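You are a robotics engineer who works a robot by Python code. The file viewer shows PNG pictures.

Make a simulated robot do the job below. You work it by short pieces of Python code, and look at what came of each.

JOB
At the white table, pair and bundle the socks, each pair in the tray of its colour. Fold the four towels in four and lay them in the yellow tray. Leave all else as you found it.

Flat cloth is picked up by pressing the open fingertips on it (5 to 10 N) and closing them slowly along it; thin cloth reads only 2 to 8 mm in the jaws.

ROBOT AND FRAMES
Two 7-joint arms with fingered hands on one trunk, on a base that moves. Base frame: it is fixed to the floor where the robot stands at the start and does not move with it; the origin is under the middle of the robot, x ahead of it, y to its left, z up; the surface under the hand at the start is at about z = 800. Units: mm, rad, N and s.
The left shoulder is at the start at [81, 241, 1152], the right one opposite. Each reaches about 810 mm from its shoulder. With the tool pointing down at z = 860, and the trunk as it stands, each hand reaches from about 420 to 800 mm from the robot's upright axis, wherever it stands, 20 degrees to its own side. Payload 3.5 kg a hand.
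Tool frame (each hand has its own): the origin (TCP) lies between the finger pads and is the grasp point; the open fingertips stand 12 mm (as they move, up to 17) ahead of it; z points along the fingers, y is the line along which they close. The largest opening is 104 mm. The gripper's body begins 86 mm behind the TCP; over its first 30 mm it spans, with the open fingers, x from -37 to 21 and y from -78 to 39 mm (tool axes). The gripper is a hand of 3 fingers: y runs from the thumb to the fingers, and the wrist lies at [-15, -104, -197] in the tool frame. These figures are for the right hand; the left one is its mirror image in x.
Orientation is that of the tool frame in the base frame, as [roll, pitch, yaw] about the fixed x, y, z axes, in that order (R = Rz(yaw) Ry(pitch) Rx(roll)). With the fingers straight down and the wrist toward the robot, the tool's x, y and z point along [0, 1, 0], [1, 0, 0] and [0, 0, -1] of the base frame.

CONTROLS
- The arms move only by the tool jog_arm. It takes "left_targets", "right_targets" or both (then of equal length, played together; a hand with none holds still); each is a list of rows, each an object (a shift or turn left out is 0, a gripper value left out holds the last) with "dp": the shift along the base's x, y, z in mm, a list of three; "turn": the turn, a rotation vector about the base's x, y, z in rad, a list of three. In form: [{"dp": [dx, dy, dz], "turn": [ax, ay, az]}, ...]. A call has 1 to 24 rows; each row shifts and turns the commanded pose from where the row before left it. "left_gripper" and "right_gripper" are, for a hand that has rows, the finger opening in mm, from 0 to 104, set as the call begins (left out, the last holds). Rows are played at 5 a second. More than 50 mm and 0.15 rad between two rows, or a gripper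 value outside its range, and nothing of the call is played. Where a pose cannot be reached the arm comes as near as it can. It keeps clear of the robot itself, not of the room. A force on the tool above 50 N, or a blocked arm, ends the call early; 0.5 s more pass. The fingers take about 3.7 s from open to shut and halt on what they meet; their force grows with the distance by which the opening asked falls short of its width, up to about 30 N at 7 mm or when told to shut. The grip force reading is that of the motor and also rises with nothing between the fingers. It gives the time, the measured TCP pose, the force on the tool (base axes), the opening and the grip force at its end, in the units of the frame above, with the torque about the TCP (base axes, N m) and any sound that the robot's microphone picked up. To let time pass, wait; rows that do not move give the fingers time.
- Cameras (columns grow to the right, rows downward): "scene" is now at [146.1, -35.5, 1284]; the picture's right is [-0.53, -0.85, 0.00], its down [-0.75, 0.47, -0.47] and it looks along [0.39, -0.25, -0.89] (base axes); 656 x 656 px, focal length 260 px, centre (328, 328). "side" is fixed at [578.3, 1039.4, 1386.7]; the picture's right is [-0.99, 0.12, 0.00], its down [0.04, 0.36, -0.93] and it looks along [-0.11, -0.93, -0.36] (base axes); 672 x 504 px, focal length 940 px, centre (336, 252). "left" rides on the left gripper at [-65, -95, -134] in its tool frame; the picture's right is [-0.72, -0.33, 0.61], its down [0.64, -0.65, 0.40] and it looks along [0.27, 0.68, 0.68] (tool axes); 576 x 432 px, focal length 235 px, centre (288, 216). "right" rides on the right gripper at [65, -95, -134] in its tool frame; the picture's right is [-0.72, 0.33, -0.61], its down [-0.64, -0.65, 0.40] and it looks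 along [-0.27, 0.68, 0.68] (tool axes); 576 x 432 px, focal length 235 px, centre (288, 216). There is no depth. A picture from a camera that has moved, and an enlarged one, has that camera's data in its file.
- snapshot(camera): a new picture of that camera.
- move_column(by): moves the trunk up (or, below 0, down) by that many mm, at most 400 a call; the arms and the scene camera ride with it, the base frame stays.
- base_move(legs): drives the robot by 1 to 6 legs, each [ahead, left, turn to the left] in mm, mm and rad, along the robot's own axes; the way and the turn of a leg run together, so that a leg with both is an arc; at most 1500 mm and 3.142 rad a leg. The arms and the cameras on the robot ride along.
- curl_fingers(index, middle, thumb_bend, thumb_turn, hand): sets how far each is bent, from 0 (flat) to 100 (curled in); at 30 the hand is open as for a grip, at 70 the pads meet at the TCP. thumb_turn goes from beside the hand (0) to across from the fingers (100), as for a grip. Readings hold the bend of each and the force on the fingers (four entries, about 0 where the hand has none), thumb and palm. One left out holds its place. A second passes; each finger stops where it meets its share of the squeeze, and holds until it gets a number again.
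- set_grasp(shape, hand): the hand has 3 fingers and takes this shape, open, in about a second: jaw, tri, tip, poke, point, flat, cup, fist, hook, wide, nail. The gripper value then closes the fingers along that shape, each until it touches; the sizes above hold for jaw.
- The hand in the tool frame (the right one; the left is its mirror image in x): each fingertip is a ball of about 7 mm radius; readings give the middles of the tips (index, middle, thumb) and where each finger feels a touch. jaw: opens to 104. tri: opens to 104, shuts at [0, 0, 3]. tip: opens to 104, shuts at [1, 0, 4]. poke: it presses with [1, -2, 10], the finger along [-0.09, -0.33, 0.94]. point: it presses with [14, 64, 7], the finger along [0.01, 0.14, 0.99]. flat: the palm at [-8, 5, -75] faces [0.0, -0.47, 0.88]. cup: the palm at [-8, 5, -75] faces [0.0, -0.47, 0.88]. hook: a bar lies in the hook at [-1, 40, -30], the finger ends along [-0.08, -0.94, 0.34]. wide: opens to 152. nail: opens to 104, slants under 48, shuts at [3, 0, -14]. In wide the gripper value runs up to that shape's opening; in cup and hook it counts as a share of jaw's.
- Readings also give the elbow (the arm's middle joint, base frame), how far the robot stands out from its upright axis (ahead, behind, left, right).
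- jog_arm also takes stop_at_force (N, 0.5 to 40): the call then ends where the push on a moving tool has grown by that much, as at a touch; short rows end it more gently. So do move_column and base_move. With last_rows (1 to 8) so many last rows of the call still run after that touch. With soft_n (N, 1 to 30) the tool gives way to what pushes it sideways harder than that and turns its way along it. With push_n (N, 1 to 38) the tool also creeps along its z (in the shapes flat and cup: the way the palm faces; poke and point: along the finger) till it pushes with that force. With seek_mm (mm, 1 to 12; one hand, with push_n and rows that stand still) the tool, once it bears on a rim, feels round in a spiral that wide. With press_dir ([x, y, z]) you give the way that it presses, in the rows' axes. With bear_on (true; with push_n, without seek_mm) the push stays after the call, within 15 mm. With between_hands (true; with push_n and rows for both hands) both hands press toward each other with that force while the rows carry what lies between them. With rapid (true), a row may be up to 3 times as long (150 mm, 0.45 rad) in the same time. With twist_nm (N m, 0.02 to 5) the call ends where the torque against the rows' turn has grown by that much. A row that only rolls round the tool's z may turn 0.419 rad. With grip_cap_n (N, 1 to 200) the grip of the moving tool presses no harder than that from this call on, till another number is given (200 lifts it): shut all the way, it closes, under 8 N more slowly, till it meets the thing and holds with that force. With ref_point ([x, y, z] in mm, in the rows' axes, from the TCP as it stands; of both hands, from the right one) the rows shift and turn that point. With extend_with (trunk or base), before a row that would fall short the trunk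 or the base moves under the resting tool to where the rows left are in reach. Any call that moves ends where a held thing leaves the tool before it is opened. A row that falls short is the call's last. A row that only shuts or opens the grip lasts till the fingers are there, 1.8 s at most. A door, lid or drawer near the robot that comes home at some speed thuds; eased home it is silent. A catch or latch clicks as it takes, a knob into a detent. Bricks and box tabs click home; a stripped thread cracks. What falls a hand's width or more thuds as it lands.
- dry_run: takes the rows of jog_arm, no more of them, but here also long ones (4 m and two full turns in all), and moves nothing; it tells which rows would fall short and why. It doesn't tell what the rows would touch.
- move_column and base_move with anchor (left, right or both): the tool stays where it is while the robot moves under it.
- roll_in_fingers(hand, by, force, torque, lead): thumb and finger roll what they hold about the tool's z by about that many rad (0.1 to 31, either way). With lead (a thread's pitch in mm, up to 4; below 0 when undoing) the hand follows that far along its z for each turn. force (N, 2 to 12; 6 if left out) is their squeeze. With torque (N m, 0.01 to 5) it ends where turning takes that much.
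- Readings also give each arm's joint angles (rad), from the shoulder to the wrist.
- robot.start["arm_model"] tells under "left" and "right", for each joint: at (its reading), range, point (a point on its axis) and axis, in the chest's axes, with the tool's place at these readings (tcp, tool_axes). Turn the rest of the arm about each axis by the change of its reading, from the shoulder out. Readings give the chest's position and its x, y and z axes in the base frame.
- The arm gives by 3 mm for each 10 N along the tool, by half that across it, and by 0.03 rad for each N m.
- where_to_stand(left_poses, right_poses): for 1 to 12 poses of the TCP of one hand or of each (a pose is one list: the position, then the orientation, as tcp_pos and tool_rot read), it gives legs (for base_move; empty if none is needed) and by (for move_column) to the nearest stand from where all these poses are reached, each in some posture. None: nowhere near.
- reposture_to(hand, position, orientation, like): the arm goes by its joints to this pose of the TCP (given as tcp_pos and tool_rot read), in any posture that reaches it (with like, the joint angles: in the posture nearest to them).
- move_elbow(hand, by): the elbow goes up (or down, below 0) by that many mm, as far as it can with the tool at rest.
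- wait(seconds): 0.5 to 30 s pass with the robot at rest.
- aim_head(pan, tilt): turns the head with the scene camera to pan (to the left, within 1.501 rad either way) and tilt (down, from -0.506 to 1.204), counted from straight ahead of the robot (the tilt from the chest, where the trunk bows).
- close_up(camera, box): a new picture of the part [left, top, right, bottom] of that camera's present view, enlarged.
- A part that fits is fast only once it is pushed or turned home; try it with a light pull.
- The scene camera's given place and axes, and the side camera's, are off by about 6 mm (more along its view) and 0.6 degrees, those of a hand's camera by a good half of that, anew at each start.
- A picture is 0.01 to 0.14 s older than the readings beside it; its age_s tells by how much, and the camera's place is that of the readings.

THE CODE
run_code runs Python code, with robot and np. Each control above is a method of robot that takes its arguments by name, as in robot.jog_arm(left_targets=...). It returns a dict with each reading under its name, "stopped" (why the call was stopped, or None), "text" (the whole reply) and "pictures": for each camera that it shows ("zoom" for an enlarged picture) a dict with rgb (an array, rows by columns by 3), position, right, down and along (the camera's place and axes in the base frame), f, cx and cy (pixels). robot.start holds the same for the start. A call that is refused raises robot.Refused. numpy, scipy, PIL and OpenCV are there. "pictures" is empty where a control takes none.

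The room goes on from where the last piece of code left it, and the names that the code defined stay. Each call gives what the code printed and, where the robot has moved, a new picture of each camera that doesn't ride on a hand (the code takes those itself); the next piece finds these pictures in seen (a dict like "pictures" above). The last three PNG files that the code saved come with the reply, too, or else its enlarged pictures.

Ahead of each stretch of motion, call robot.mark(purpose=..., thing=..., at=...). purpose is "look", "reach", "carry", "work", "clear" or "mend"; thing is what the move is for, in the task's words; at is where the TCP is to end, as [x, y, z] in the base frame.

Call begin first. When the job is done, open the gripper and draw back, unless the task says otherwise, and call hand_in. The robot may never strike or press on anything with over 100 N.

Request:
begin()

```text
The code runs in /workdir/runs/start0.
clock: 0.0
left_tcp_pos: [468.5, -62.6, 1031.2]
left_tool_rot: [-3.14, 0.0, 1.571]
left_ft_force: [0.0, 0.0, 0.0]
left_moment: [0.0, 0.0, 0.0]
left_gripper_width: 103.5
left_grasp_force: 0.0
left_shape: jaw
left_bend: [30.0, 30.0, 30.0, 97.0]
left_finger forces: [0.0, 0.0, 0.0, 0.0, 0.0, 0.0]
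left_fingertips: [[-6.2, 58.0, 3.4], [11.2, 58.7, 3.6], [0.2, -59.0, 2.2]]
left_joint angles: [2.128, 0.059, -1.686, 1.775, -1.852, 1.499, -1.401]
left_elbow: [363.0, 230.0, 1263.0]
right_tcp_pos: [365.3, -433.8, 980.9]
right_tool_rot: [-3.142, 0.0, 1.571]
right_ft_force: [0.0, 0.0, 0.0]
right_moment: [0.0, 0.0, 0.0]
right_gripper_width: 103.5
right_grasp_force: 0.1
right_shape: jaw
right_bend: [30.0, 30.0, 30.0, 97.0]
right_finger forces: [0.0, 0.1, 0.0, 0.0, 0.0, 0.0]
right_fingertips: [[6.6, 57.9, 3.0], [-11.3, 59.7, 3.7], [-0.6, -58.0, 2.1]]
right_joint angles: [0.468, 2.372, -0.756, 2.356, 1.504, -0.243, 0.637]
right_elbow: [42.0, -464.0, 1352.0]
trunk travel left (down, up): [-249.0, 505.0]
robot x, y, heading: [-2.8, 1.2, -0.002]
stands out: [540.0, 240.0, 300.0, 540.0]
chest position: [61.7, -0.0, 1155.5]
chest axes: [[0.9852, 0.0, -0.1714], [0.0, 1.0, 0.0], [0.1714, 0.0, 0.9852]]
head pan, tilt: [-0.562, 1.087]
at 0 s; pictures: scene, side
```

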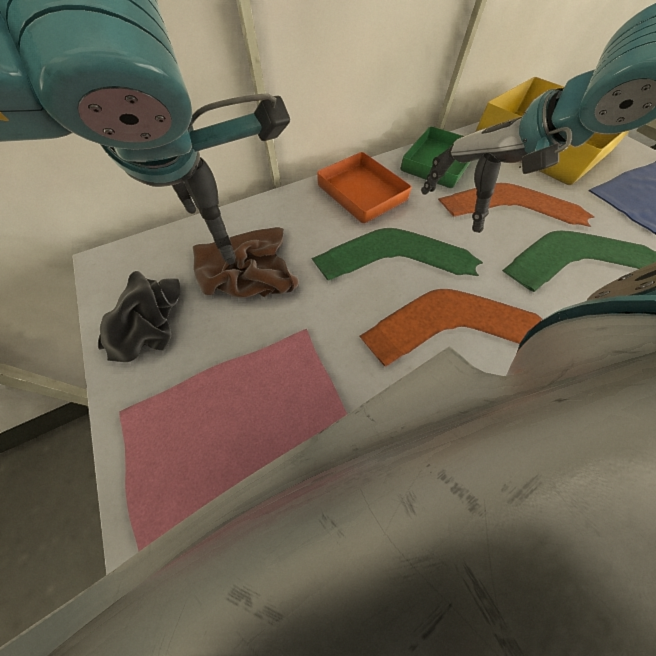

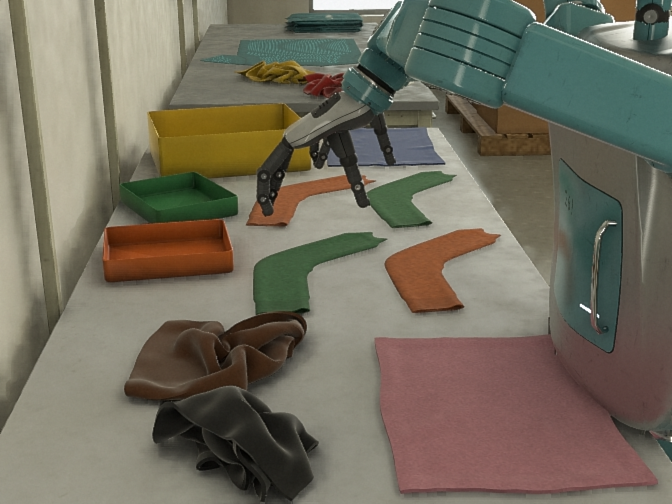

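```python
import json
print(robot.start.keys())
print(robot.start['arm_model'])
for k,v in robot.start['pictures'].items():
    print(k,{a:b for a,b in v.items() if a!='rgb'})
from PIL import Image
r=robot.close_up(camera='side',box=[100,290,350,504])
Image.fromarray(r['pictures']['zoom']['rgb']).save('a.png')
r=robot.close_up(camera='side',box=[220,150,520,330])
Image.fromarray(r['pictures']['zoom']['rgb']).save('b.png')
r=robot.close_up(camera='side',box=[100,0,480,240])
Image.fromarray(r['pictures']['zoom']['rgb']).save('c.png')
print(r['text'])
```

```text
dict_keys(['stopped', 'text', 'clock', 'left_tcp_pos', 'left_tool_rot', 'left_ft_force', 'left_moment', 'left_gripper_width', 'left_grasp_force', 'left_shape', 'left_bend', 'left_finger forces', 'left_fingertips', 'left_joint angles', 'left_elbow', 'right_tcp_pos', 'right_tool_rot', 'right_ft_force', 'right_moment', 'right_gripper_width', 'right_grasp_force', 'right_shape', 'right_bend', 'right_finger forces', 'right_fingertips', 'right_joint angles', 'right_elbow', 'trunk travel left (down, up)', 'robot x, y, heading', 'stands out', 'chest position', 'chest axes', 'head pan, tilt', 'pictures', 'arm_model'])
{'left': {'at': [2.12773, 0.05969, -1.68581, 1.77517, -1.85127, 1.49976, -1.40132], 'range': [[-1.15192, 2.96706], [-0.40143, 2.56563], [-2.56563, 2.56563], [0.03491, 2.51327], [-2.86234, 2.86234], [-2.00713, 2.00713], [-3.00197, 3.00197]], 'point': [[20.0, 173.5, 0.0], [20.0, 240.5, 0.0], [96.7, 245.9, 47.7], [278.7, 230.0, 157.3], [297.6, 138.3, 156.4], [285.6, -47.8, 123.9], [325.7, -47.7, 86.2]], 'axis': [[0.0, -1.0, 0.0], [-0.5287, 0.0, 0.8488], [-0.8473, -0.0597, -0.5277], [0.5193, 0.1146, -0.8468], [0.0632, 0.9831, 0.1718], [0.6752, -0.1689, 0.7181], [-0.7286, -0.0007, 0.6849]], 'slides': [False, False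, False, False, False, False, False], 'tcp': [422.0, -62.7, -52.8], 'tool_axes': [[-0.0003, 1.0, 0.0007], [0.9855, 0.0002, 0.1697], [0.1697, 0.0007, -0.9855]]}, 'right': {'at': [0.46792, 2.3726, -0.75555, 2.35532, 1.5043, -0.24278, 0.63722], 'range': [[-1.15192, 2.96706], [-0.40143, 2.56563], [-2.56563, 2.56563], [0.03491, 2.51327], [-2.86234, 2.86234], [-2.00713, 2.00713], [-3.00197, 3.00197]], 'point': [[20.0, -173.5, 0.0], [20.0, -240.5, 0.0], [-9.3, -303.5, 58.0], [-52.9, -464.4, 190.6], [33.0, -475.9, 155.2], [192.2, -448.9, 56.3], [232.3, -448.9, 18.8]], 'axis': [[0.0, -1.0, 0.0], [-0.8925, 0.0, -0.451], [-0.3241, -0.6955, 0.6413], [0.3838, 0.523, 0.7611], [0.8409, 0.1426, -0.5221], [0.4062, -0.8037, 0.4348], [0.7303, -0.0004, -0.6831]], 'slides': [False, False, False, False, False, False, False], 'tcp': [329.0, -433.9, -120.0], 'tool_axes': [[0.0003, 1.0, -0.0003], [0.9851, -0.0002, 0.1721], [0.1721, -0.0004, -0.9851]]}}
scene {'position': array([ 146.1,  -35.5, 1284. ]), 'right': array([-0.5325, -0.8465,  0.    ]), 'down': array([-0.7492,  0.4713, -0.4654]), 'along': array([ 0.3939, -0.2478, -0.8851]), 'f': 260.2, 'cx': 328.0, 'cy': 328.0, 'age_s': 0.044}
right {'position': array([ 270.8, -369.2, 1115.3]), 'right': array([ 0.3267, -0.7187,  0.6138]), 'down': array([-0.6514, -0.6418, -0.4047]), 'along': array([ 0.6848, -0.2677, -0.6778]), 'f': 234.9, 'cx': 288.0, 'cy': 216.0, 'age_s': 0.029}
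left {'position': array([ 373.1, -128. , 1166.3]), 'right': array([-0.3258, -0.7192, -0.6137]), 'down': array([-0.6544,  0.64  , -0.4026]), 'along': array([ 0.6823,  0.2704, -0.6792]), 'f': 234.9, 'cx': 288.0, 'cy': 216.0, 'age_s': 0.019}
side {'position': array([ 578.3, 1039.4, 1386.7]), 'right': array([-0.9927,  0.1209,  0.    ]), 'down': array([ 0.0432,  0.3551, -0.9338]), 'along': array([-0.1129, -0.927 , -0.3577]), 'f': 940.5, 'cx': 336.0, 'cy': 252.0, 'age_s': 0.049}
1.77 times; it has an f, cx and cy of its own
at 0 s; pictures: a.png, b.png, c.png
```

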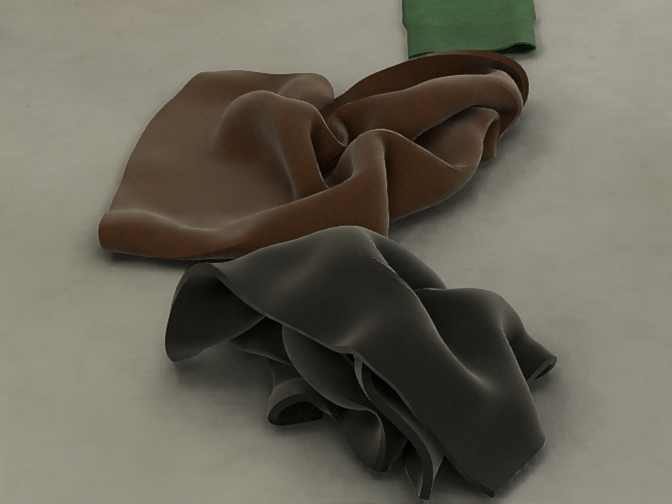

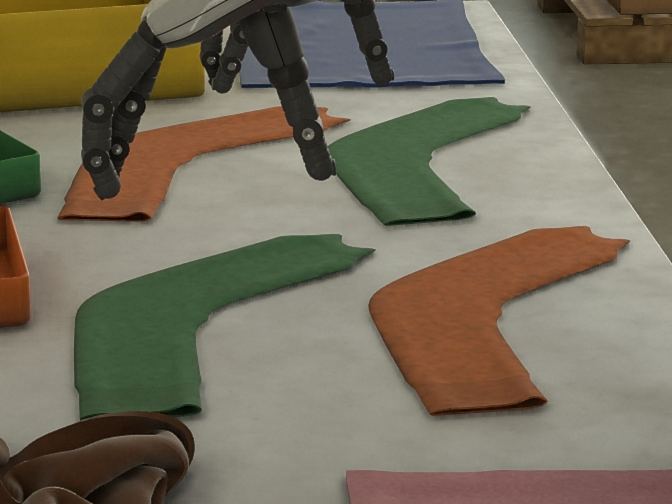

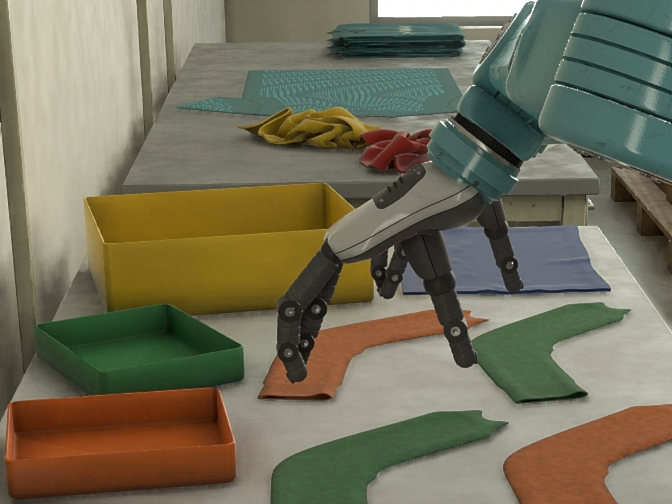

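```python
import cv2
from PIL import Image, ImageDraw
from scipy.spatial.transform import Rotation as Rot
def ray(p,u,v):
    d=np.array(p['along'])+(u-p['cx'])/p['f']*np.array(p['right'])+(v-p['cy'])/p['f']*np.array(p['down'])
    return np.array(p['position'],float),d/np.linalg.norm(d)
def onz(p,u,v,z=800):
    o,d=ray(p,u,v); return o+d*(z-o[2])/d[2]
def proj(p,P):
    P=np.asarray(P,float)-np.array(p['position'])
    a=P@np.array(p['along'])
    return np.stack([p['cx']+p['f']*(P@np.array(p['right']))/a,p['cy']+p['f']*(P@np.array(p['down']))/a],-1),a
def tri(*obs):
    A=np.zeros((3,3));b=np.zeros(3)
    for p,u,v in obs:
        o,d=ray(p,u,v);M=np.eye(3)-np.outer(d,d);A+=M;b+=M@o
    X=np.linalg.solve(A,b)
    return X,[round(float(np.linalg.norm(np.cross(X-ray(p,u,v)[0],ray(p,u,v)[1]))),1) for p,u,v in obs]
def top(p,x0,x1,y0,y1,z=800,s=1.0,grid=50,fn=None,gain=1.0):
    # image: up = +x, left = +y
    xs=np.arange(x1,x0,-1/s);ys=np.arange(y1,y0,-1/s)
    X,Y=np.meshgrid(xs,ys,indexing='ij')
    uv,a=proj(p,np.stack([X,Y,np.full_like(X,z)],-1))
    uv[a<=1]=-10
    im=cv2.remap(np.ascontiguousarray(p['rgb']),(uv[...,0]-.5).astype('f4'),(uv[...,1]-.5).astype('f4'),cv2.INTER_CUBIC)
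    if gain!=1: im=(255*(im/255.)**(1/gain)).astype('u1')
    if grid:
        ov=im.copy()
        for x in range(int(np.ceil(x0/grid))*grid,int(x1)+1,grid):
            r=int((x1-x)*s);cv2.line(ov,(0,r),(im.shape[1],r),(255,255,255),1)
        for y in range(int(np.ceil(y0/grid))*grid,int(y1)+1,grid):
            c=int((y1-y)*s);cv2.line(ov,(c,0),(c,im.shape[0]),(255,255,255),1)
        im=cv2.addWeighted(ov,.3,im,.7,0)
        for x in range(int(np.ceil(x0/grid))*grid,int(x1)+1,grid):
            r=int((x1-x)*s);cv2.putText(im,str(x),(2,r-2),0,.4,(0,255,255),1)
        for y in range(int(np.ceil(y0/grid))*grid,int(y1)+1,grid):
            c=int((y1-y)*s);cv2.putText(im,str(y),(c+2,12),0,.36,(255,255,0),1)
    if fn: Image.fromarray(im).save(fn)
    return im
def save(p,fn,gain=1.0):
    im=p['rgb']
    if gain!=1: im=(255*(im/255.)**(1/gain)).astype('u1')
    Image.fromarray(im).save(fn)
S0=robot.start['pictures']
top(S0['scene'],100,900,-1100,500,s=.9,grid=100,fn='a.png')
top(S0['side'],100,900,-1100,500,s=.9,grid=100,fn='b.png')
Image.fromarray(np.hstack([S0['left']['rgb'],S0['right']['rgb']])).save('c.png')
```

```text
at 0 s; pictures: a.png, b.png, c.png
```

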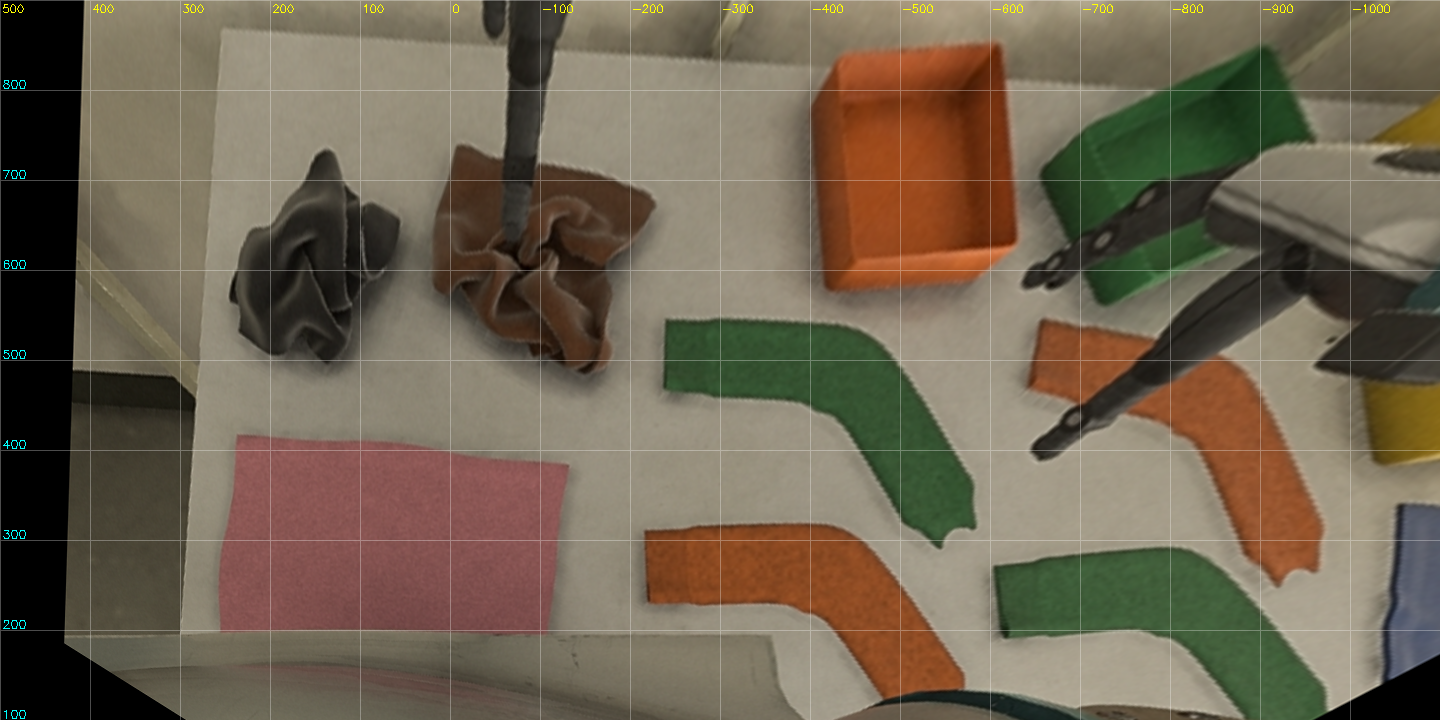

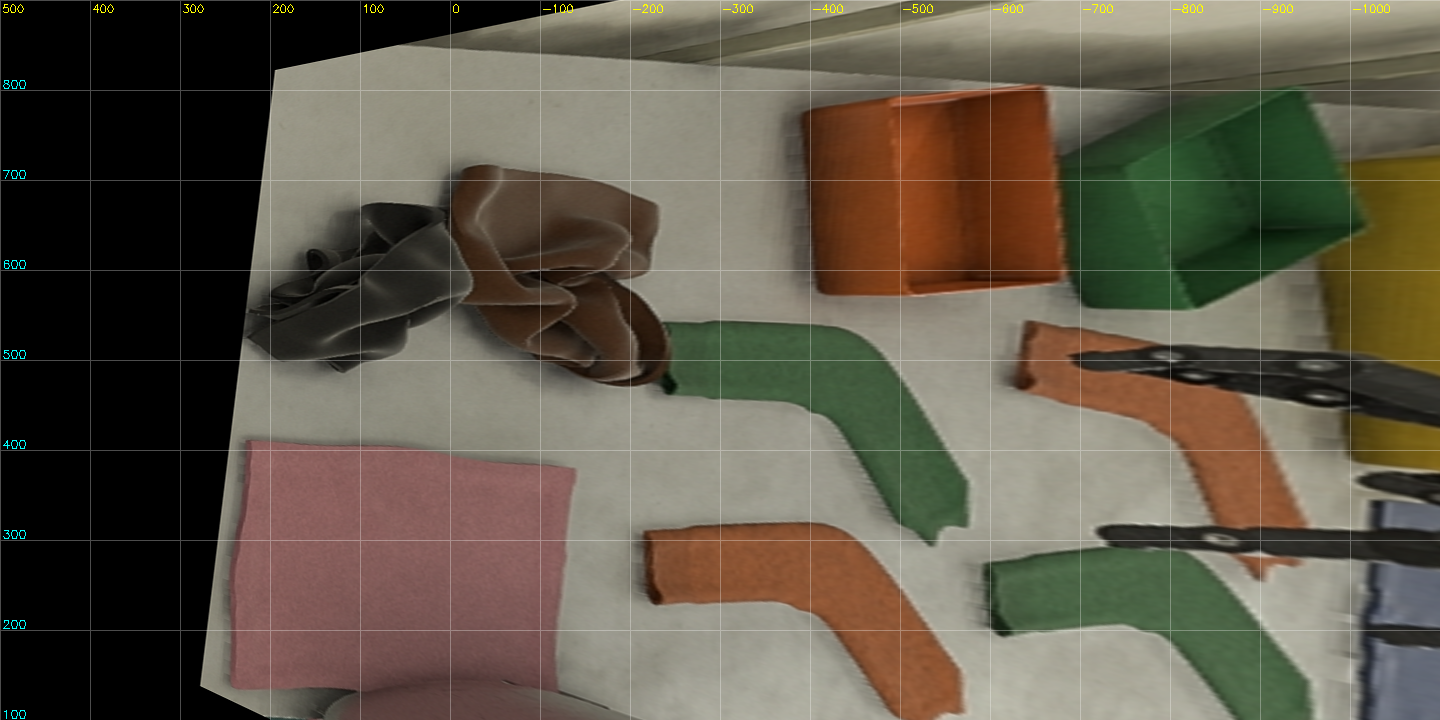

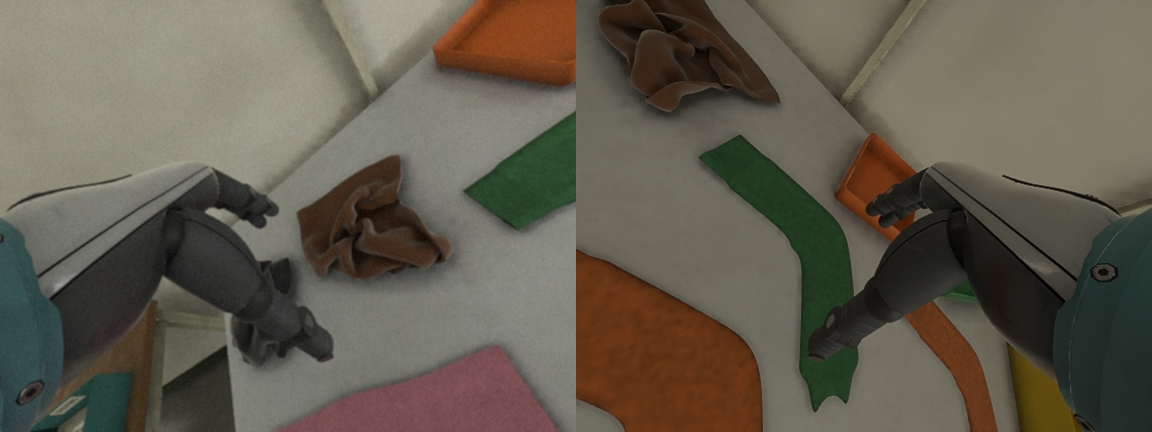

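```python
r=robot.close_up(camera='scene',box=[290,60,656,300]); Zs=r['pictures']['zoom']; save(Zs,'a.png',1.2)
print(Zs['rgb'].shape,Zs['f'],Zs['cx'],Zs['cy'])
r=robot.close_up(camera='side',box=[90,80,470,300]); Zd=r['pictures']['zoom']; save(Zd,'b.png',1.1)
print(Zd['rgb'].shape,Zd['f'],Zd['cx'],Zd['cy'])
top(S0['side'],-100,900,-1800,400,s=.7,grid=100,fn='c.png')
```

```text
(656, 656, 3) 466.3 68.1 587.9
(504, 672, 3) 1663.2 435.0 361.6
at 0 s; pictures: a.png, b.png, c.png
```

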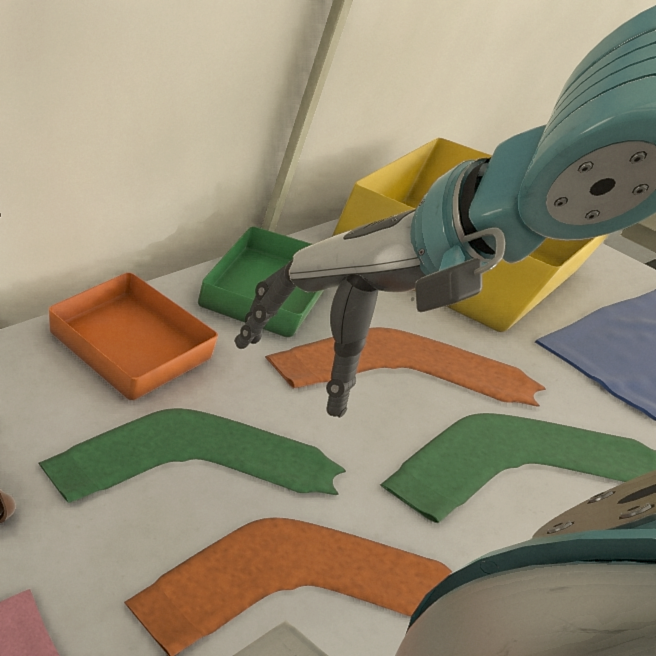

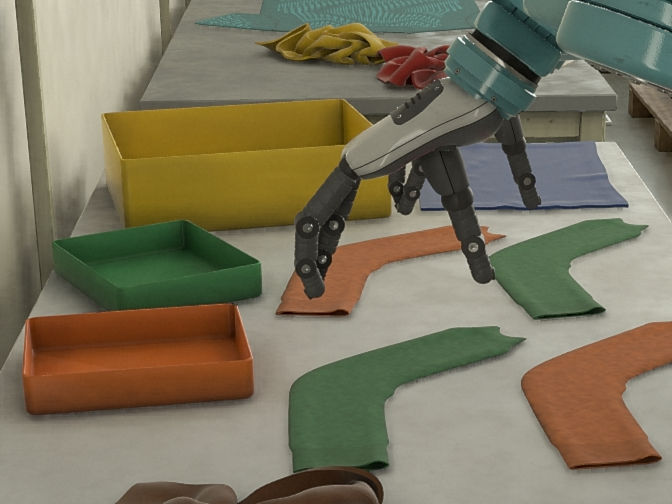

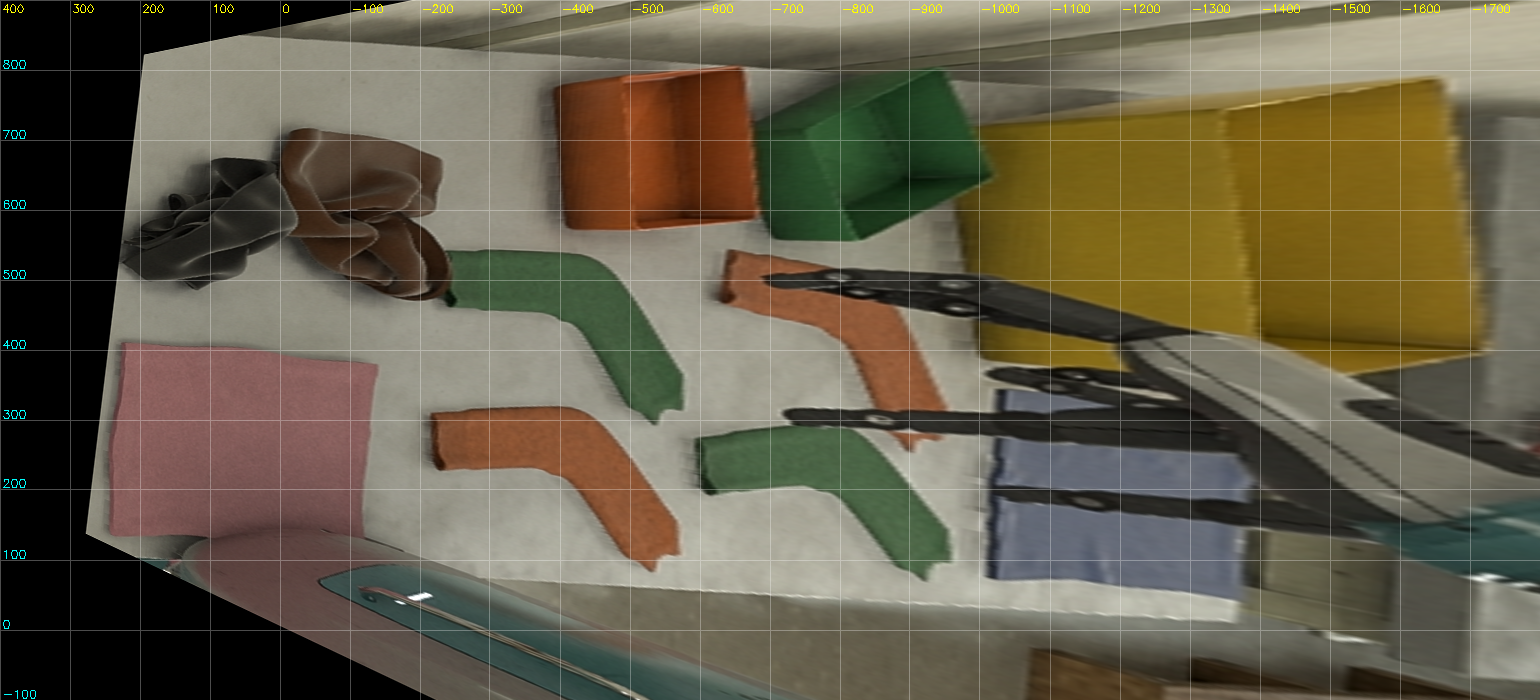

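```python
import time
AM=robot.start['arm_model']
def rodr(a,t):
    K=np.array([[0,-a[2],a[1]],[a[2],0,-a[0]],[-a[1],a[0],0]])
    return np.eye(3)+np.sin(t)*K+(1-np.cos(t))*K@K
_M={}
for h in AM:
    m=AM[h]; ax=np.array(m['axis']); ax/=np.linalg.norm(ax,axis=1)[:,None]
    _M[h]=(np.array(m['at']),np.array(m['point']),ax,np.array(m['tcp']),Rot.from_matrix(np.array(m['tool_axes']).T).as_matrix(),np.array(m['range']))
def fk(h,q):
    q0,pt,ax,tcp,R0,rng=_M[h]
    R=np.eye(3);t=np.zeros(3);P=[];A=[]
    for i in range(7):
        P.append(R@pt[i]+t);A.append(R@ax[i])
        Ri=rodr(ax[i],q[i]-q0[i]); t=t+R@(pt[i]-Ri@pt[i]); R=R@Ri
    return R@tcp+t,R@R0,np.array(P),np.array(A)
def ik(h,p,R,q,it=80):
    rng=_M[h][5]; q=np.array(q,float)
    for k in range(it):
        pp,RR,P,A=fk(h,q)
        e=np.r_[(p-pp)/300,Rot.from_matrix(R@RR.T).as_rotvec()]
        if np.linalg.norm(e)<1e-3: break
        J=np.vstack([np.cross(A,pp-P).T/300,A.T])
        w=np.ones(7)
        for _ in range(3):
            Jw=J*w; dq=w*(Jw.T@np.linalg.solve(Jw@Jw.T+1e-3*np.eye(6),e))
            bad=((q>=rng[:,1]-.021)&(dq>0))|((q<=rng[:,0]+.021)&(dq<0))
            if not bad.any():break
            w[bad]=0
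        dq*=min(1,.3/max(abs(dq).max(),1e-9))
        q=np.clip(q+dq,rng[:,0]+.02,rng[:,1]-.02)
    return q,np.linalg.norm(e)
def Rdown(yaw=0.,pitch=0.,roll=0.):
    # yaw: heading of tool y (thumb->fingers) from base x ; pitch>0: fingers point forward ; roll about the heading
    R0=np.array([[0,1,0],[1,0,0],[0,0,-1.]]).T
    return Rot.from_euler('z',yaw).as_matrix()@Rot.from_euler('x',roll).as_matrix()@Rot.from_euler('y',-pitch).as_matrix()@R0
st=robot.start
C=np.array(st['chest position']);CA=np.array(st['chest axes']).T
def reachmap(h,yaw,z=812,C=C,CA=CA):
    out=[]
    for x in range(850,199,-50):
        s=''
        for y in range(500,-501,-100):
            p=CA.T@(np.array([x,y,z])-C);R=CA.T@Rdown(yaw)
            q0=np.array(st[h+'_joint angles'])
            q,e=ik(h,p,R,q0)
            s+=' #' if e<5e-3 else ' .'
        out.append('%4d'%x+s)
    return out
for h in ['left','right']:
    ms=[reachmap(h,np.radians(a)) for a in (-90,-45,0,45,90)]
    print(h,'yaw -90,-45,0,45,90')
    for l in zip(*ms): print(' | '.join(l))
```

```text
left yaw -90,-45,0,45,90
 850 . . . . . . . . . . . |  850 . . . . . . . . . . . |  850 . . . . . . . . . . . |  850 . . . . . . . . . . . |  850 . . . . . . . . . . .
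 800 . . . . . . . . . . . |  800 . . . . . . . . . . . |  800 . . . . . . . . . . . |  800 . . . . . . . . . . . |  800 . . . . . . . . . . .
 750 . . . . . . . . . . . |  750 . . . . . . . . . . . |  750 . . . # . . . . . . . |  750 . . . . . . . . . . . |  750 . . . . . . . . . . .
 700 . . . . . . . . . . . |  700 . . . . . . . . . . . |  700 . . # # # # . . . . . |  700 . # # # . . . . . . . |  700 . . . . . . . . . . .
 650 . . . . . . . . . . . |  650 . . . . . . . . . . . |  650 . # # # # # . . . . . |  650 # # # # # . . . . . . |  650 . # # . . . . . . . .
 600 . . . . . . . . . . . |  600 . . . . # # # . . . . |  600 . # # # # # # . . . . |  600 # # # # # # . . . . . |  600 # # # # # . . . . . .
 550 . . . . . . . . . . . |  550 . . . # # # # # . . . |  550 # # # # # # # . . . . |  550 # # # # # # . . . . . |  550 # # # # # . . . . . .
 500 . . . . . . . . . . . |  500 . . . # # # # # . . . |  500 # # # # # # # . . . . |  500 # # # # # # # . . . . |  500 # # # # # # . . . . .
 450 . . . . . . . . . . . |  450 . . . # # # # # . . . |  450 # # # # # # # . . . . |  450 # # # # # # # . . . . |  450 # # # # # # . . . . .
 400 . . . . . # . . . . . |  400 # # . # # # # # . . . |  400 # # # # # # # . . . . |  400 # # # # # # # . . . . |  400 # # # # # # . . . . .
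 350 . . . . . # # # . . . |  350 # # # # # # # # . . . |  350 # # . . # # # . . . . |  350 # # . # # # # . . . . |  350 # # # # # # . . . . .
 300 . . . . # # # # . . . |  300 # # # . . # # # . . . |  300 # # . . . # # . . . . |  300 # . . . # # . . . . . |  300 # # # # # # . . . . .
 250 # # . . . # # # . . . |  250 # # . . . . # # . . . |  250 # . . . . # # . . . . |  250 # . . . # # . . . . . |  250 # . . # # # . . . . .
 200 . . . . . . # # . . . |  200 # # . . . . # # . . . |  200 # . . . . # . . . . . |  200 # . . . # . . . . . . |  200 . . . . # # . . . . .
right yaw -90,-45,0,45,90
 850 . . . . . . . . . . . |  850 . . . . . . . . . . . |  850 . . . . . . . . . . . |  850 . . . . . . . . . . . |  850 . . . . . . . . . . .
 800 . . . . . . . . . . . |  800 . . . . . . . . . . . |  800 . . . . . . . . . . . |  800 . . . . . . . . . . . |  800 . . . . . . . . . . .
 750 . . . . . . . . . . . |  750 . . . . . . . . . . . |  750 . . . . . . . . . . . |  750 . . . . . . . . . . . |  750 . . . . . . . . . . .
 700 . . . . . . . . . . . |  700 . . . . . . . . . . . |  700 . . . . . . . . . . . |  700 . . . . . . . . . . . |  700 . . . . . . . . . . .
 650 . . . . . . . . # # . |  650 . . . . . . . . . # # |  650 . . . . . . . . . # . |  650 . . . . . . . . . . . |  650 . . . . . . . . . . .
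 600 . . . . . . # # # # # |  600 . . . . . . . # # # # |  600 . . . . . . . . # # # |  600 . . . . . . . . . . . |  600 . . . . . . . . # . .
 550 . . . . . . # # # # # |  550 . . . . . . # # # # # |  550 . . . . . . # # # # # |  550 . . . . . . . # # # # |  550 . . . . . . . . # # .
 500 . . . . . # # # # # # |  500 . . . . . # # # # # # |  500 . . . . . # # # # # # |  500 . . . . . . . # # # # |  500 . . . . . . . . # # #
 450 . . . . . # . # # # # |  450 . . . . . # # # # # # |  450 . . . . . # # # # # # |  450 . . . . . . # # # # # |  450 . . . . . . . # # # #
 400 . . . . . . . . # # # |  400 . . . . . # # # # # # |  400 . . . . . # # # # # # |  400 . . . . . # # # # # # |  400 . . . . . . # # # # #
 350 . . . . . . . . . # # |  350 . . . . . # # # . # # |  350 . . . . . # # . . # # |  350 . . . . . # # # # # # |  350 . . . . . . # # # # #
 300 . . . . . . . . . # # |  300 . . . . . . . . . . # |  300 . . . . . # . . . # # |  300 . . . . . # . . # # # |  300 . . . . . . # # # # #
 250 . . . . . . . . . . # |  250 . . . . . . . . . . # |  250 . . . . . # . . . . # |  250 . . . . . . . . . # # |  250 . . . . . . . # # # #
 200 . . . . . . . . . . . |  200 . . . . . . . . . . # |  200 . . . . . # . . . . # |  200 . . . . . . . . . # # |  200 . . . . . . . . # # #
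at 0 s; pictures: none, as the robot has not moved
```

```python
robot.mark(purpose='look',thing='the aisle along the white table',at=[365,-434,981])
r=robot.aim_head(pan=-1.5,tilt=1.0)
print(r['text'])
```

```text
clock: 1.6
left_tcp_pos: [468.5, -62.6, 1031.2]
left_tool_rot: [-3.14, 0.0, 1.571]
left_ft_force: [0.4, -0.2, 0.1]
left_moment: [0.02, 0.06, 0.01]
left_gripper_width: 103.5
left_grasp_force: 0.1
left_shape: jaw
left_bend: [30.0, 30.0, 30.0, 97.0]
left_finger forces: [0.0, 0.0, 0.1, 0.0, 0.0, 0.0]
left_fingertips: [[-6.2, 58.0, 3.4], [11.2, 58.7, 3.6], [0.2, -59.0, 2.2]]
left_joint angles: [2.128, 0.059, -1.686, 1.775, -1.852, 1.499, -1.401]
left_elbow: [363.0, 230.0, 1263.0]
right_tcp_pos: [365.3, -433.8, 980.9]
right_tool_rot: [-3.142, 0.0, 1.571]
right_ft_force: [-0.3, -0.3, 0.1]
right_moment: [0.03, -0.04, 0.02]
right_gripper_width: 103.5
right_grasp_force: 0.1
right_shape: jaw
right_bend: [30.0, 30.0, 30.0, 97.0]
right_finger forces: [0.1, 0.0, 0.2, 0.0, 0.0, 0.1]
right_fingertips: [[6.6, 57.9, 3.0], [-11.3, 59.7, 3.7], [-0.6, -58.0, 2.1]]
right_joint angles: [0.468, 2.372, -0.756, 2.356, 1.504, -0.243, 0.637]
right_elbow: [42.0, -464.0, 1352.0]
trunk travel left (down, up): [-249.0, 505.0]
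robot x, y, heading: [-2.8, 1.2, -0.002]
stands out: [540.0, 240.0, 300.0, 540.0]
chest position: [61.7, -0.0, 1155.5]
chest axes: [[0.9852, 0.0, -0.1714], [0.0, 1.0, 0.0], [0.1714, 0.0, 0.9852]]
head pan, tilt: [-1.497, 1.002]
at 2 s; pictures: scene, side
```

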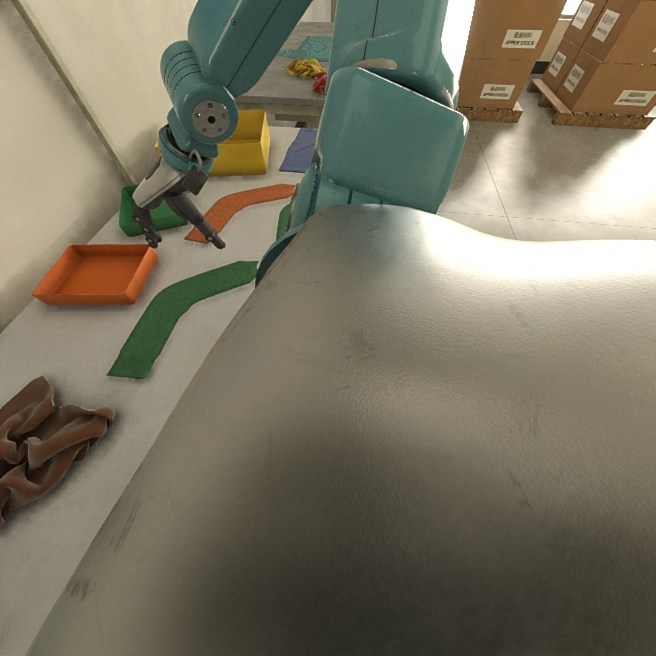

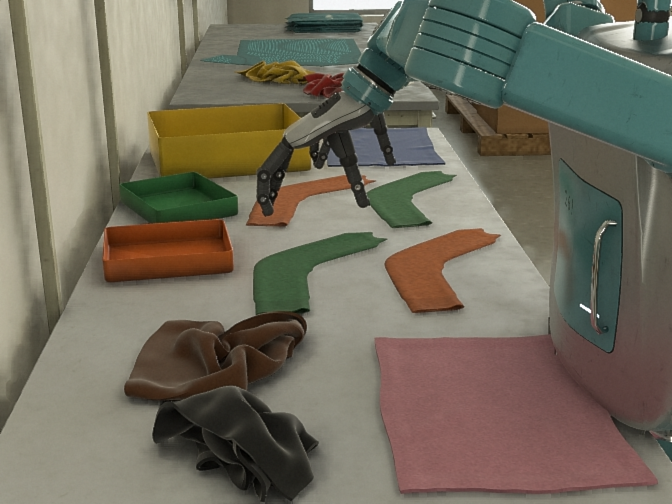

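```python
rs=np.random.RandomState(0)
def seeds(h,n=10):
    rng=_M[h][5]
    L=[np.array(st[h+'_joint angles'])]
    o='left' if h=='right' else 'right'
    L+= [rs.uniform(rng[:,0],rng[:,1]) for _ in range(n)]
    return L
# mirror check
for sg in [(1,1,1,1,1,1,1),(1,1,-1,1,-1,1,-1),(1,1,1,1,-1,-1,-1),(1,1,1,1,1,-1,-1),(1,1,-1,1,-1,-1,-1)]:
    print(sg,fk('left',np.array(st['right_joint angles'])*sg)[0].round(0))
for h in ['left','right']:
    print(h,fk(h,np.zeros(7))[0].round(0),fk(h,np.zeros(7))[3].round(2).tolist(),fk(h,np.zeros(7))[2].round(0).tolist())
def reach_any(h,p,R,C=C,CA=CA,n=8):
    for q0 in seeds(h,n):
        q,e=ik(h,CA.T@(np.array(p)-C),CA.T@R,q0,50)
        if e<5e-3: return q
for a in (-90,-45,0):
    print(a)
    for x in range(750,249,-50):
        print(x,''.join(' #' if reach_any('left',[x,y,812],Rdown(np.radians(a))) is not None else ' .' for y in range(400,-301,-100)))
```

```text
(1, 1, 1, 1, 1, 1, 1) [ 329.  434. -120.]
(1, 1, -1, 1, -1, 1, -1) [120. -13. 292.]
(1, 1, 1, 1, -1, -1, -1) [369. 417. -76.]
(1, 1, 1, 1, 1, -1, -1) [389. 414. -44.]
(1, 1, -1, 1, -1, -1, -1) [218.  26. 271.]
left [ -15.  225. -800.] [[0.0, -1.0, 0.0], [1.0, 0.0, 0.0], [-0.0, -0.0, 1.0], [-0.0, -1.0, -0.0], [-0.0, -0.0, 1.0], [-0.0, -1.0, -0.0], [-0.0, -0.0, 1.0]] [[20.0, 174.0, 0.0], [20.0, 240.0, 0.0], [20.0, 241.0, -90.0], [49.0, 241.0, -302.0], [20.0, 241.0, -391.0], [20.0, 241.0, -580.0], [20.0, 241.0, -635.0]]
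right [ -15. -225. -800.] [[0.0, -1.0, 0.0], [-1.0, 0.0, 0.0], [-0.0, 0.0, -1.0], [0.0, -1.0, -0.0], [-0.0, 0.0, -1.0], [0.0, -1.0, -0.0], [0.0, 0.0, -1.0]] [[20.0, -174.0, 0.0], [20.0, -240.0, 0.0], [20.0, -240.0, -91.0], [49.0, -240.0, -302.0], [20.0, -240.0, -391.0], [20.0, -240.0, -580.0], [20.0, -240.0, -635.0]]
-90
750  . . . . . . . .
700  . . . . . . . .
650  . . . . . . . .
600  . # # # # . . .
550  # # # # # # . .
500  # # # # # . # .
450  # # # # . # # .
400  # # # # # # # .
350  # # # # # # # .
300  # # # # # # # .
250  # # # . # # # .
-45
750  . . . . . . . .
700  . . # # . . . .
650  # # # # # # . .
600  # # # # # # . .
550  # # # # # # # .
500  # # # # # # # .
450  # # # # # # # .
400  # # # # # # # .
350  # # # # # # # .
300  # # . . # # # .
250  # . . . . # # .
0
750  . . # . . . . .
700  # # # # # . . .
650  # # # # # . . .
600  # # # # # # . .
550  # # # # # # . .
500  # # # # # # . .
450  # # # # # # . .
400  # # # # # # . .
350  # . . # # # . .
300  # . . . # # . .
250  . . . . # # . .
at 2 s; pictures: none, as the robot has not moved
```

```python
class G: pass
g=G(); g.r=r; g.log=[]
def upd(r):
    g.r=r
    if r.get('stopped'): print('STOPPED:',r['stopped'])
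    return r
def pos(h): return np.array(g.r[h+'_tcp_pos'],float)
def rot(h): return Rot.from_euler('xyz',g.r[h+'_tool_rot']).as_matrix()
def ypr(h):
    R=rot(h)@Rdown().T
    a=Rot.from_matrix(R).as_euler('ZXY'); return np.degrees([a[0],-a[2],a[1]]).round(1)
def show(hs=('left','right')):
    r=g.r
    for h in hs:
        print(h,pos(h).round(1),'ypr',ypr(h),'w',r[h+'_gripper_width'],'gf',r[h+'_grasp_force'],'F',r[h+'_ft_force'],'q',np.round(r[h+'_joint angles'],2),'el',r[h+'_elbow'])
    print('base',r['robot x, y, heading'],'chest',r['chest position'],'t',r['clock'])
def drive(x,y,hd=None,**kw):
    bx,by,bh=g.r['robot x, y, heading']
    if hd is None: hd=bh
    d=np.array([x-bx,y-by]); dt=hd-bh
    c,s=np.cos(bh),np.sin(bh); l=np.array([c*d[0]+s*d[1],-s*d[0]+c*d[1]])
    if abs(dt)>1e-3:
        M=np.array([[np.sin(dt),-(1-np.cos(dt))],[1-np.cos(dt),np.sin(dt)]])/dt
        l=np.linalg.solve(M,l)
    return upd(robot.base_move(legs=[[float(l[0]),float(l[1]),float(dt)]],**kw))
def snap(c): return robot.snapshot(camera=c)['pictures'][c]
def zoom(c,box): return robot.close_up(camera=c,box=[int(b) for b in box])['pictures']['zoom']
TH=-0.058
robot.mark(purpose='reach',thing='far green sock',at=[490,-275,900])
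drive(-70,-380,TH)
upd(robot.aim_head(pan=0.0,tilt=0.85))
show()
```

```text
left [ 395.7 -472.9 1031.1] ypr [-3.6 -0.1  0. ] w 103.5 gf 0.0 F [0.0, 0.2, 0.2] q [ 2.13  0.06 -1.69  1.78 -1.85  1.5  -1.4 ] el [309.0, -174.0, 1263.0]
right [ 269.2 -836.7  980.9] ypr [-3.6  0.   0. ] w 103.5 gf 0.0 F [-0.4, 0.3, 0.4] q [ 0.47  2.37 -0.76  2.36  1.5  -0.24  0.64] el [-55.0, -847.0, 1352.0]
base [-67.7, -379.5, -0.06] chest [-6.3, -384.5, 1155.5] t 6.4
at 6 s; pictures: scene, side
```

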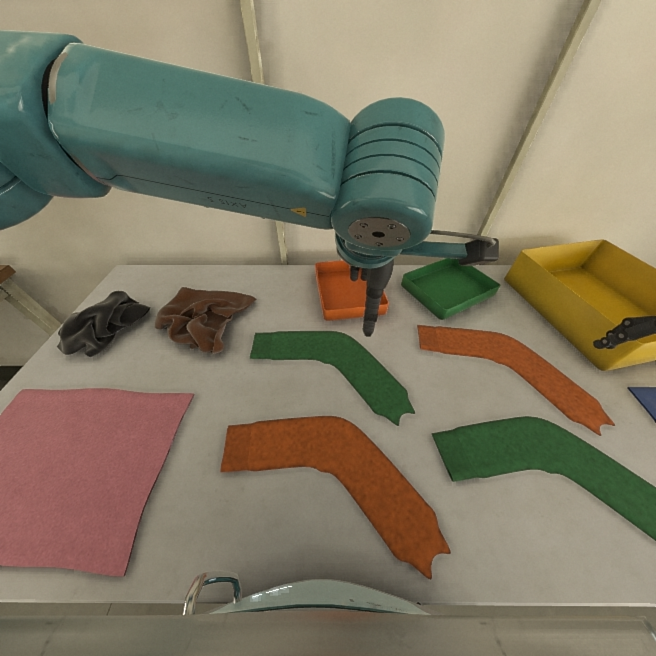

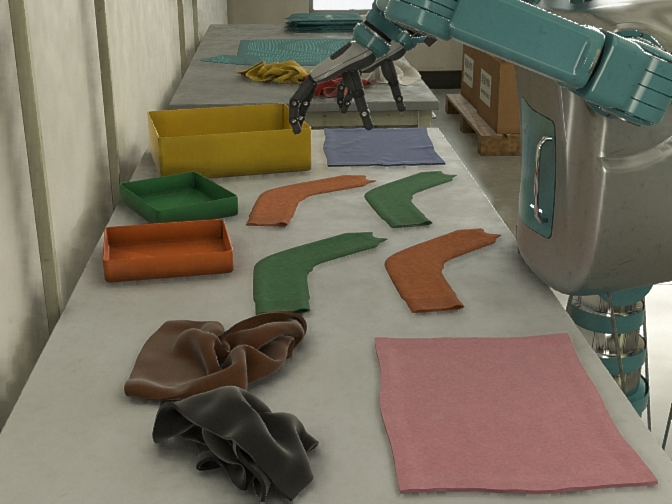

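```python
def boxfor(p,x0,x1,y0,y1,z0=800,z1=None):
    P=np.array([[x,y,z] for x in (x0,x1) for y in (y0,y1) for z in (z0,z1 or z0)])
    uv,a=proj(p,P); H,W=p['rgb'].shape[:2]
    lo=np.clip(uv.min(0)-2,0,[W-20,H-20]);hi=np.clip(uv.max(0)+2,20,[W,H])
    return [lo[0],lo[1],hi[0],hi[1]]
def topz(cam,x0,x1,y0,y1,z=800,s=2.0,grid=50,fn=None,gain=1.0):
    p=snap(cam); q=zoom(cam,boxfor(p,x0,x1,y0,y1,z))
    top(q,x0,x1,y0,y1,z,s,grid,fn,gain); return q
P1=seen['scene']; print({a:b for a,b in P1.items() if a!='rgb'})
q1=topz('scene',50,620,-680,-180,z=803,s=1.7,fn='a.png',gain=1.15)
q2=topz('scene',30,620,-1060,-560,z=803,s=1.7,fn='b.png',gain=1.15)
```

```text
{'position': array([ 103.5, -391.5, 1301.8]), 'right': array([-0.0625, -0.998 ,  0.    ]), 'down': array([-0.7487,  0.0469, -0.6613]), 'along': array([ 0.66  , -0.0414, -0.7502]), 'f': 260.2, 'cx': 328.0, 'cy': 328.0, 'age_s': 0.026}
at 6 s; pictures: a.png, b.png
```

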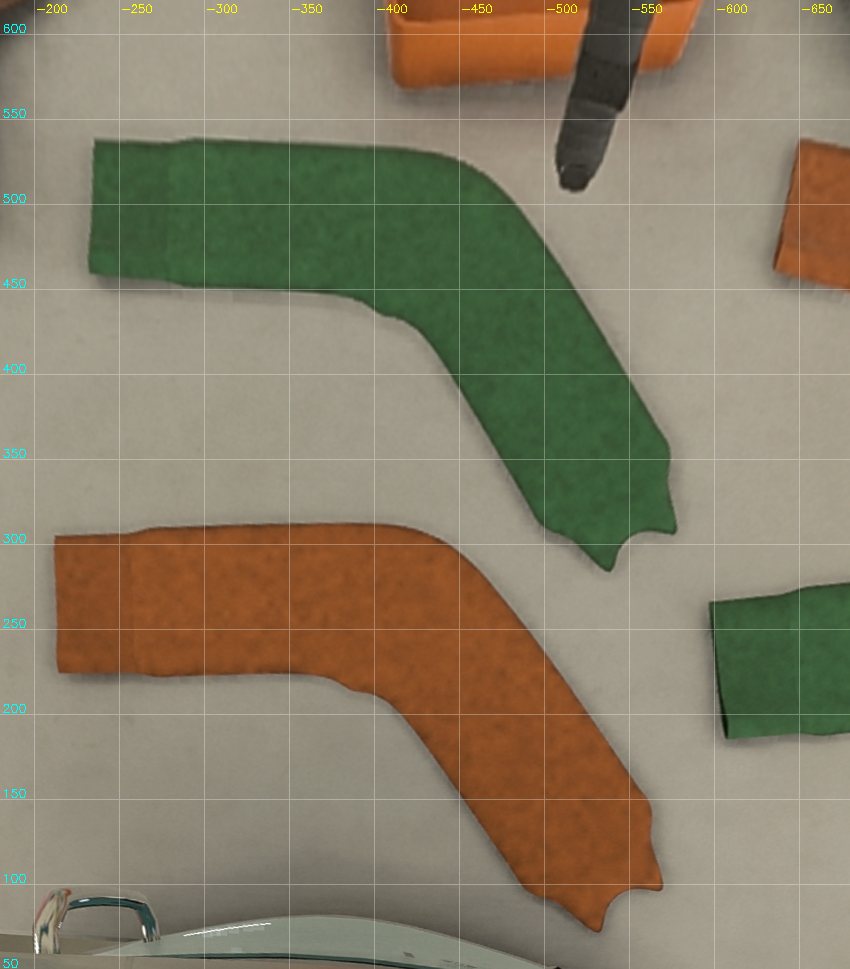

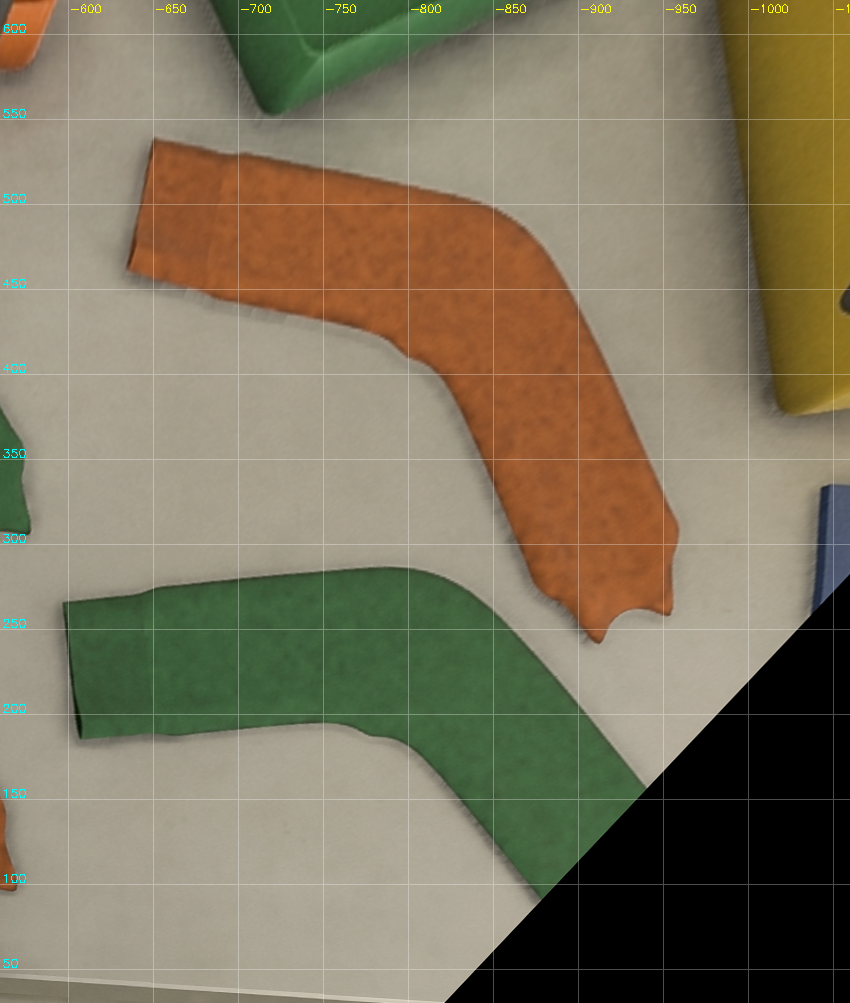

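```python
from scipy.spatial.transform import Slerp
def RD(yaw=0,pitch=0,roll=0): return Rdown(np.radians(yaw),np.radians(pitch),np.radians(roll))
def curve(h,wps,rnd=True,N=200):
    # wps: list of (pos, R or None); returns dense positions, rotations, and cost parameter
    P=[pos(h)];Rs=[rot(h)]
    for w in wps:
        if isinstance(w,tuple): p,R=w
        else: p,R=w,None
        P.append(np.array(p,float));Rs.append(R)
    P=np.array(P)
    d=np.r_[0,np.cumsum(np.linalg.norm(np.diff(P,axis=0),axis=1)+1e-3)]
    if all(R is None for R in Rs[1:]): Rs[-1]=Rs[0]
    if Rs[-1] is None: Rs[-1]=[R for R in Rs if R is not None][-1]
    idx=[i for i,R in enumerate(Rs) if R is not None]
    sl=Slerp(d[idx],Rot.from_matrix([Rs[i] for i in idx]))
    Q=np.c_[P,d]
    if rnd:
        for _ in range(3):
            if len(Q)<3:break
            n=[Q[0]]
            for i in range(len(Q)-1):
                a,b=Q[i],Q[i+1]
                if i>0:n.append(.75*a+.25*b)
                if i<len(Q)-2:n.append(.25*a+.75*b)
            n.append(Q[-1]);Q=np.array(n)
    t=np.linspace(0,d[-1],N)
    PP=np.stack([np.interp(t,Q[:,3],Q[:,k]) for k in range(3)],1)
    return PP,sl(np.clip(t,0,d[-1]))
def ease(n,e=.25):
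    t=np.linspace(0,1,400);v=np.clip(np.minimum(t,1-t)/e,0,1)*.75+.25;s=np.cumsum(v);s=(s-s[0])/(s[-1]-s[0])
    return np.interp(np.linspace(0,1,n+1),t,s)
def torows(PP,RR):
    return [{'dp':[float(a) for a in PP[i+1]-PP[i]],'turn':[float(a) for a in (RR[i+1]*RR[i].inv()).as_rotvec()]} for i in range(len(PP)-1)]
def plan(L=None,R=None,step=40,astep=.125,rnd=True,nmin=1,sync=False):
    cs={};n=nmin
    for h,w in (('left',L),('right',R)):
        if w is None: continue
        if not isinstance(w,list): w=[w]
        PP,RR=curve(h,w,rnd)
        c=np.maximum(np.linalg.norm(np.diff(PP,axis=0),axis=1)/step,(RR[1:]*RR[:-1].inv()).magnitude()/astep)+1e-9
        c=np.r_[0,np.cumsum(c)];cs[h]=(PP,RR,c);n=max(n,int(np.ceil(c[-1]*1.24)))
    out={}
    for h,(PP,RR,c) in cs.items():
        u=np.interp(ease(n)*c[-1],c,np.arange(len(c)))
        P=np.stack([np.interp(u,np.arange(len(c)),PP[:,k]) for k in range(3)],1)
        out[h]=torows(P,Slerp(np.arange(len(c)),RR)(np.clip(u,0,len(c)-1)))
    return out
def play(rows,lg=None,rg=None,hold=0,**kw):
    rows={h:v+[{}]*hold for h,v in rows.items()}
    n=len(next(iter(rows.values())))
    k=int(np.ceil(n/24));m=int(np.ceil(n/k))
    for i in range(0,n,m):
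        a={h+'_targets':v[i:i+m] for h,v in rows.items()}
        if i==0:
            if lg is not None:a['left_gripper']=lg
            if rg is not None:a['right_gripper']=rg
        r=upd(robot.jog_arm(**a,**kw))
        if r.get('stopped'):break
    return r
def dry(rows):
    a={}
    for h,v in rows.items():
        k=int(np.ceil(len(v)/24));w=[]
        for i in range(0,len(v),k):
            dp=np.zeros(3);R=Rot.identity()
            for x in v[i:i+k]: dp+=x.get('dp',[0,0,0]);R=Rot.from_rotvec(x.get('turn',[0,0,0]))*R
            w.append({'dp':dp.tolist(),'turn':R.as_rotvec().tolist()})
        a[h+'_targets']=w
    r=robot.dry_run(**a); return r['text']
def mv(L=None,R=None,lg=None,rg=None,step=40,astep=.125,rnd=True,nmin=1,hold=0,**kw):
    return play(plan(L,R,step,astep,rnd,nmin),lg,rg,hold,**kw)
def still(hs,n,lg=None,rg=None,**kw):
    return play({h:[{}]*n for h in hs},lg,rg,**kw)
def hands(fn='h.png',gain=1.2):
    a,b=snap('left'),snap('right');g.hl,g.hr=a,b
    im=np.hstack([a['rgb'],b['rgb']]);Image.fromarray((255*(im/255.)**(1/gain)).astype('u1')).save(fn)
rows=plan(L=[([470,-300,950],None),([497,-268,840],RD(-2))],R=[([330,-580,930],None),([338,-533,840],RD(33))])
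print(len(rows['left']),dry(rows))
```

```text
12 right hand would fall short: row 5, 6 (row 5: joint 4 at its end (1 is at the shoulder); short by 24.0 mm and 0.035 rad; another posture of the arm reaches the last pose; with extend_with the robot looks for a place from which the rows are in reach)
left fingertips at the last pose, as now bent (base frame): [[555.0, -276.0, 837.0], [556.0, -259.0, 836.0], [438.0, -265.0, 838.0]]
right fingertips at the last pose, as now bent (base frame): [[383.0, -496.0, 837.0], [394.0, -510.0, 836.0], [289.0, -565.0, 838.0]]
at 6 s; pictures: scene, side
```

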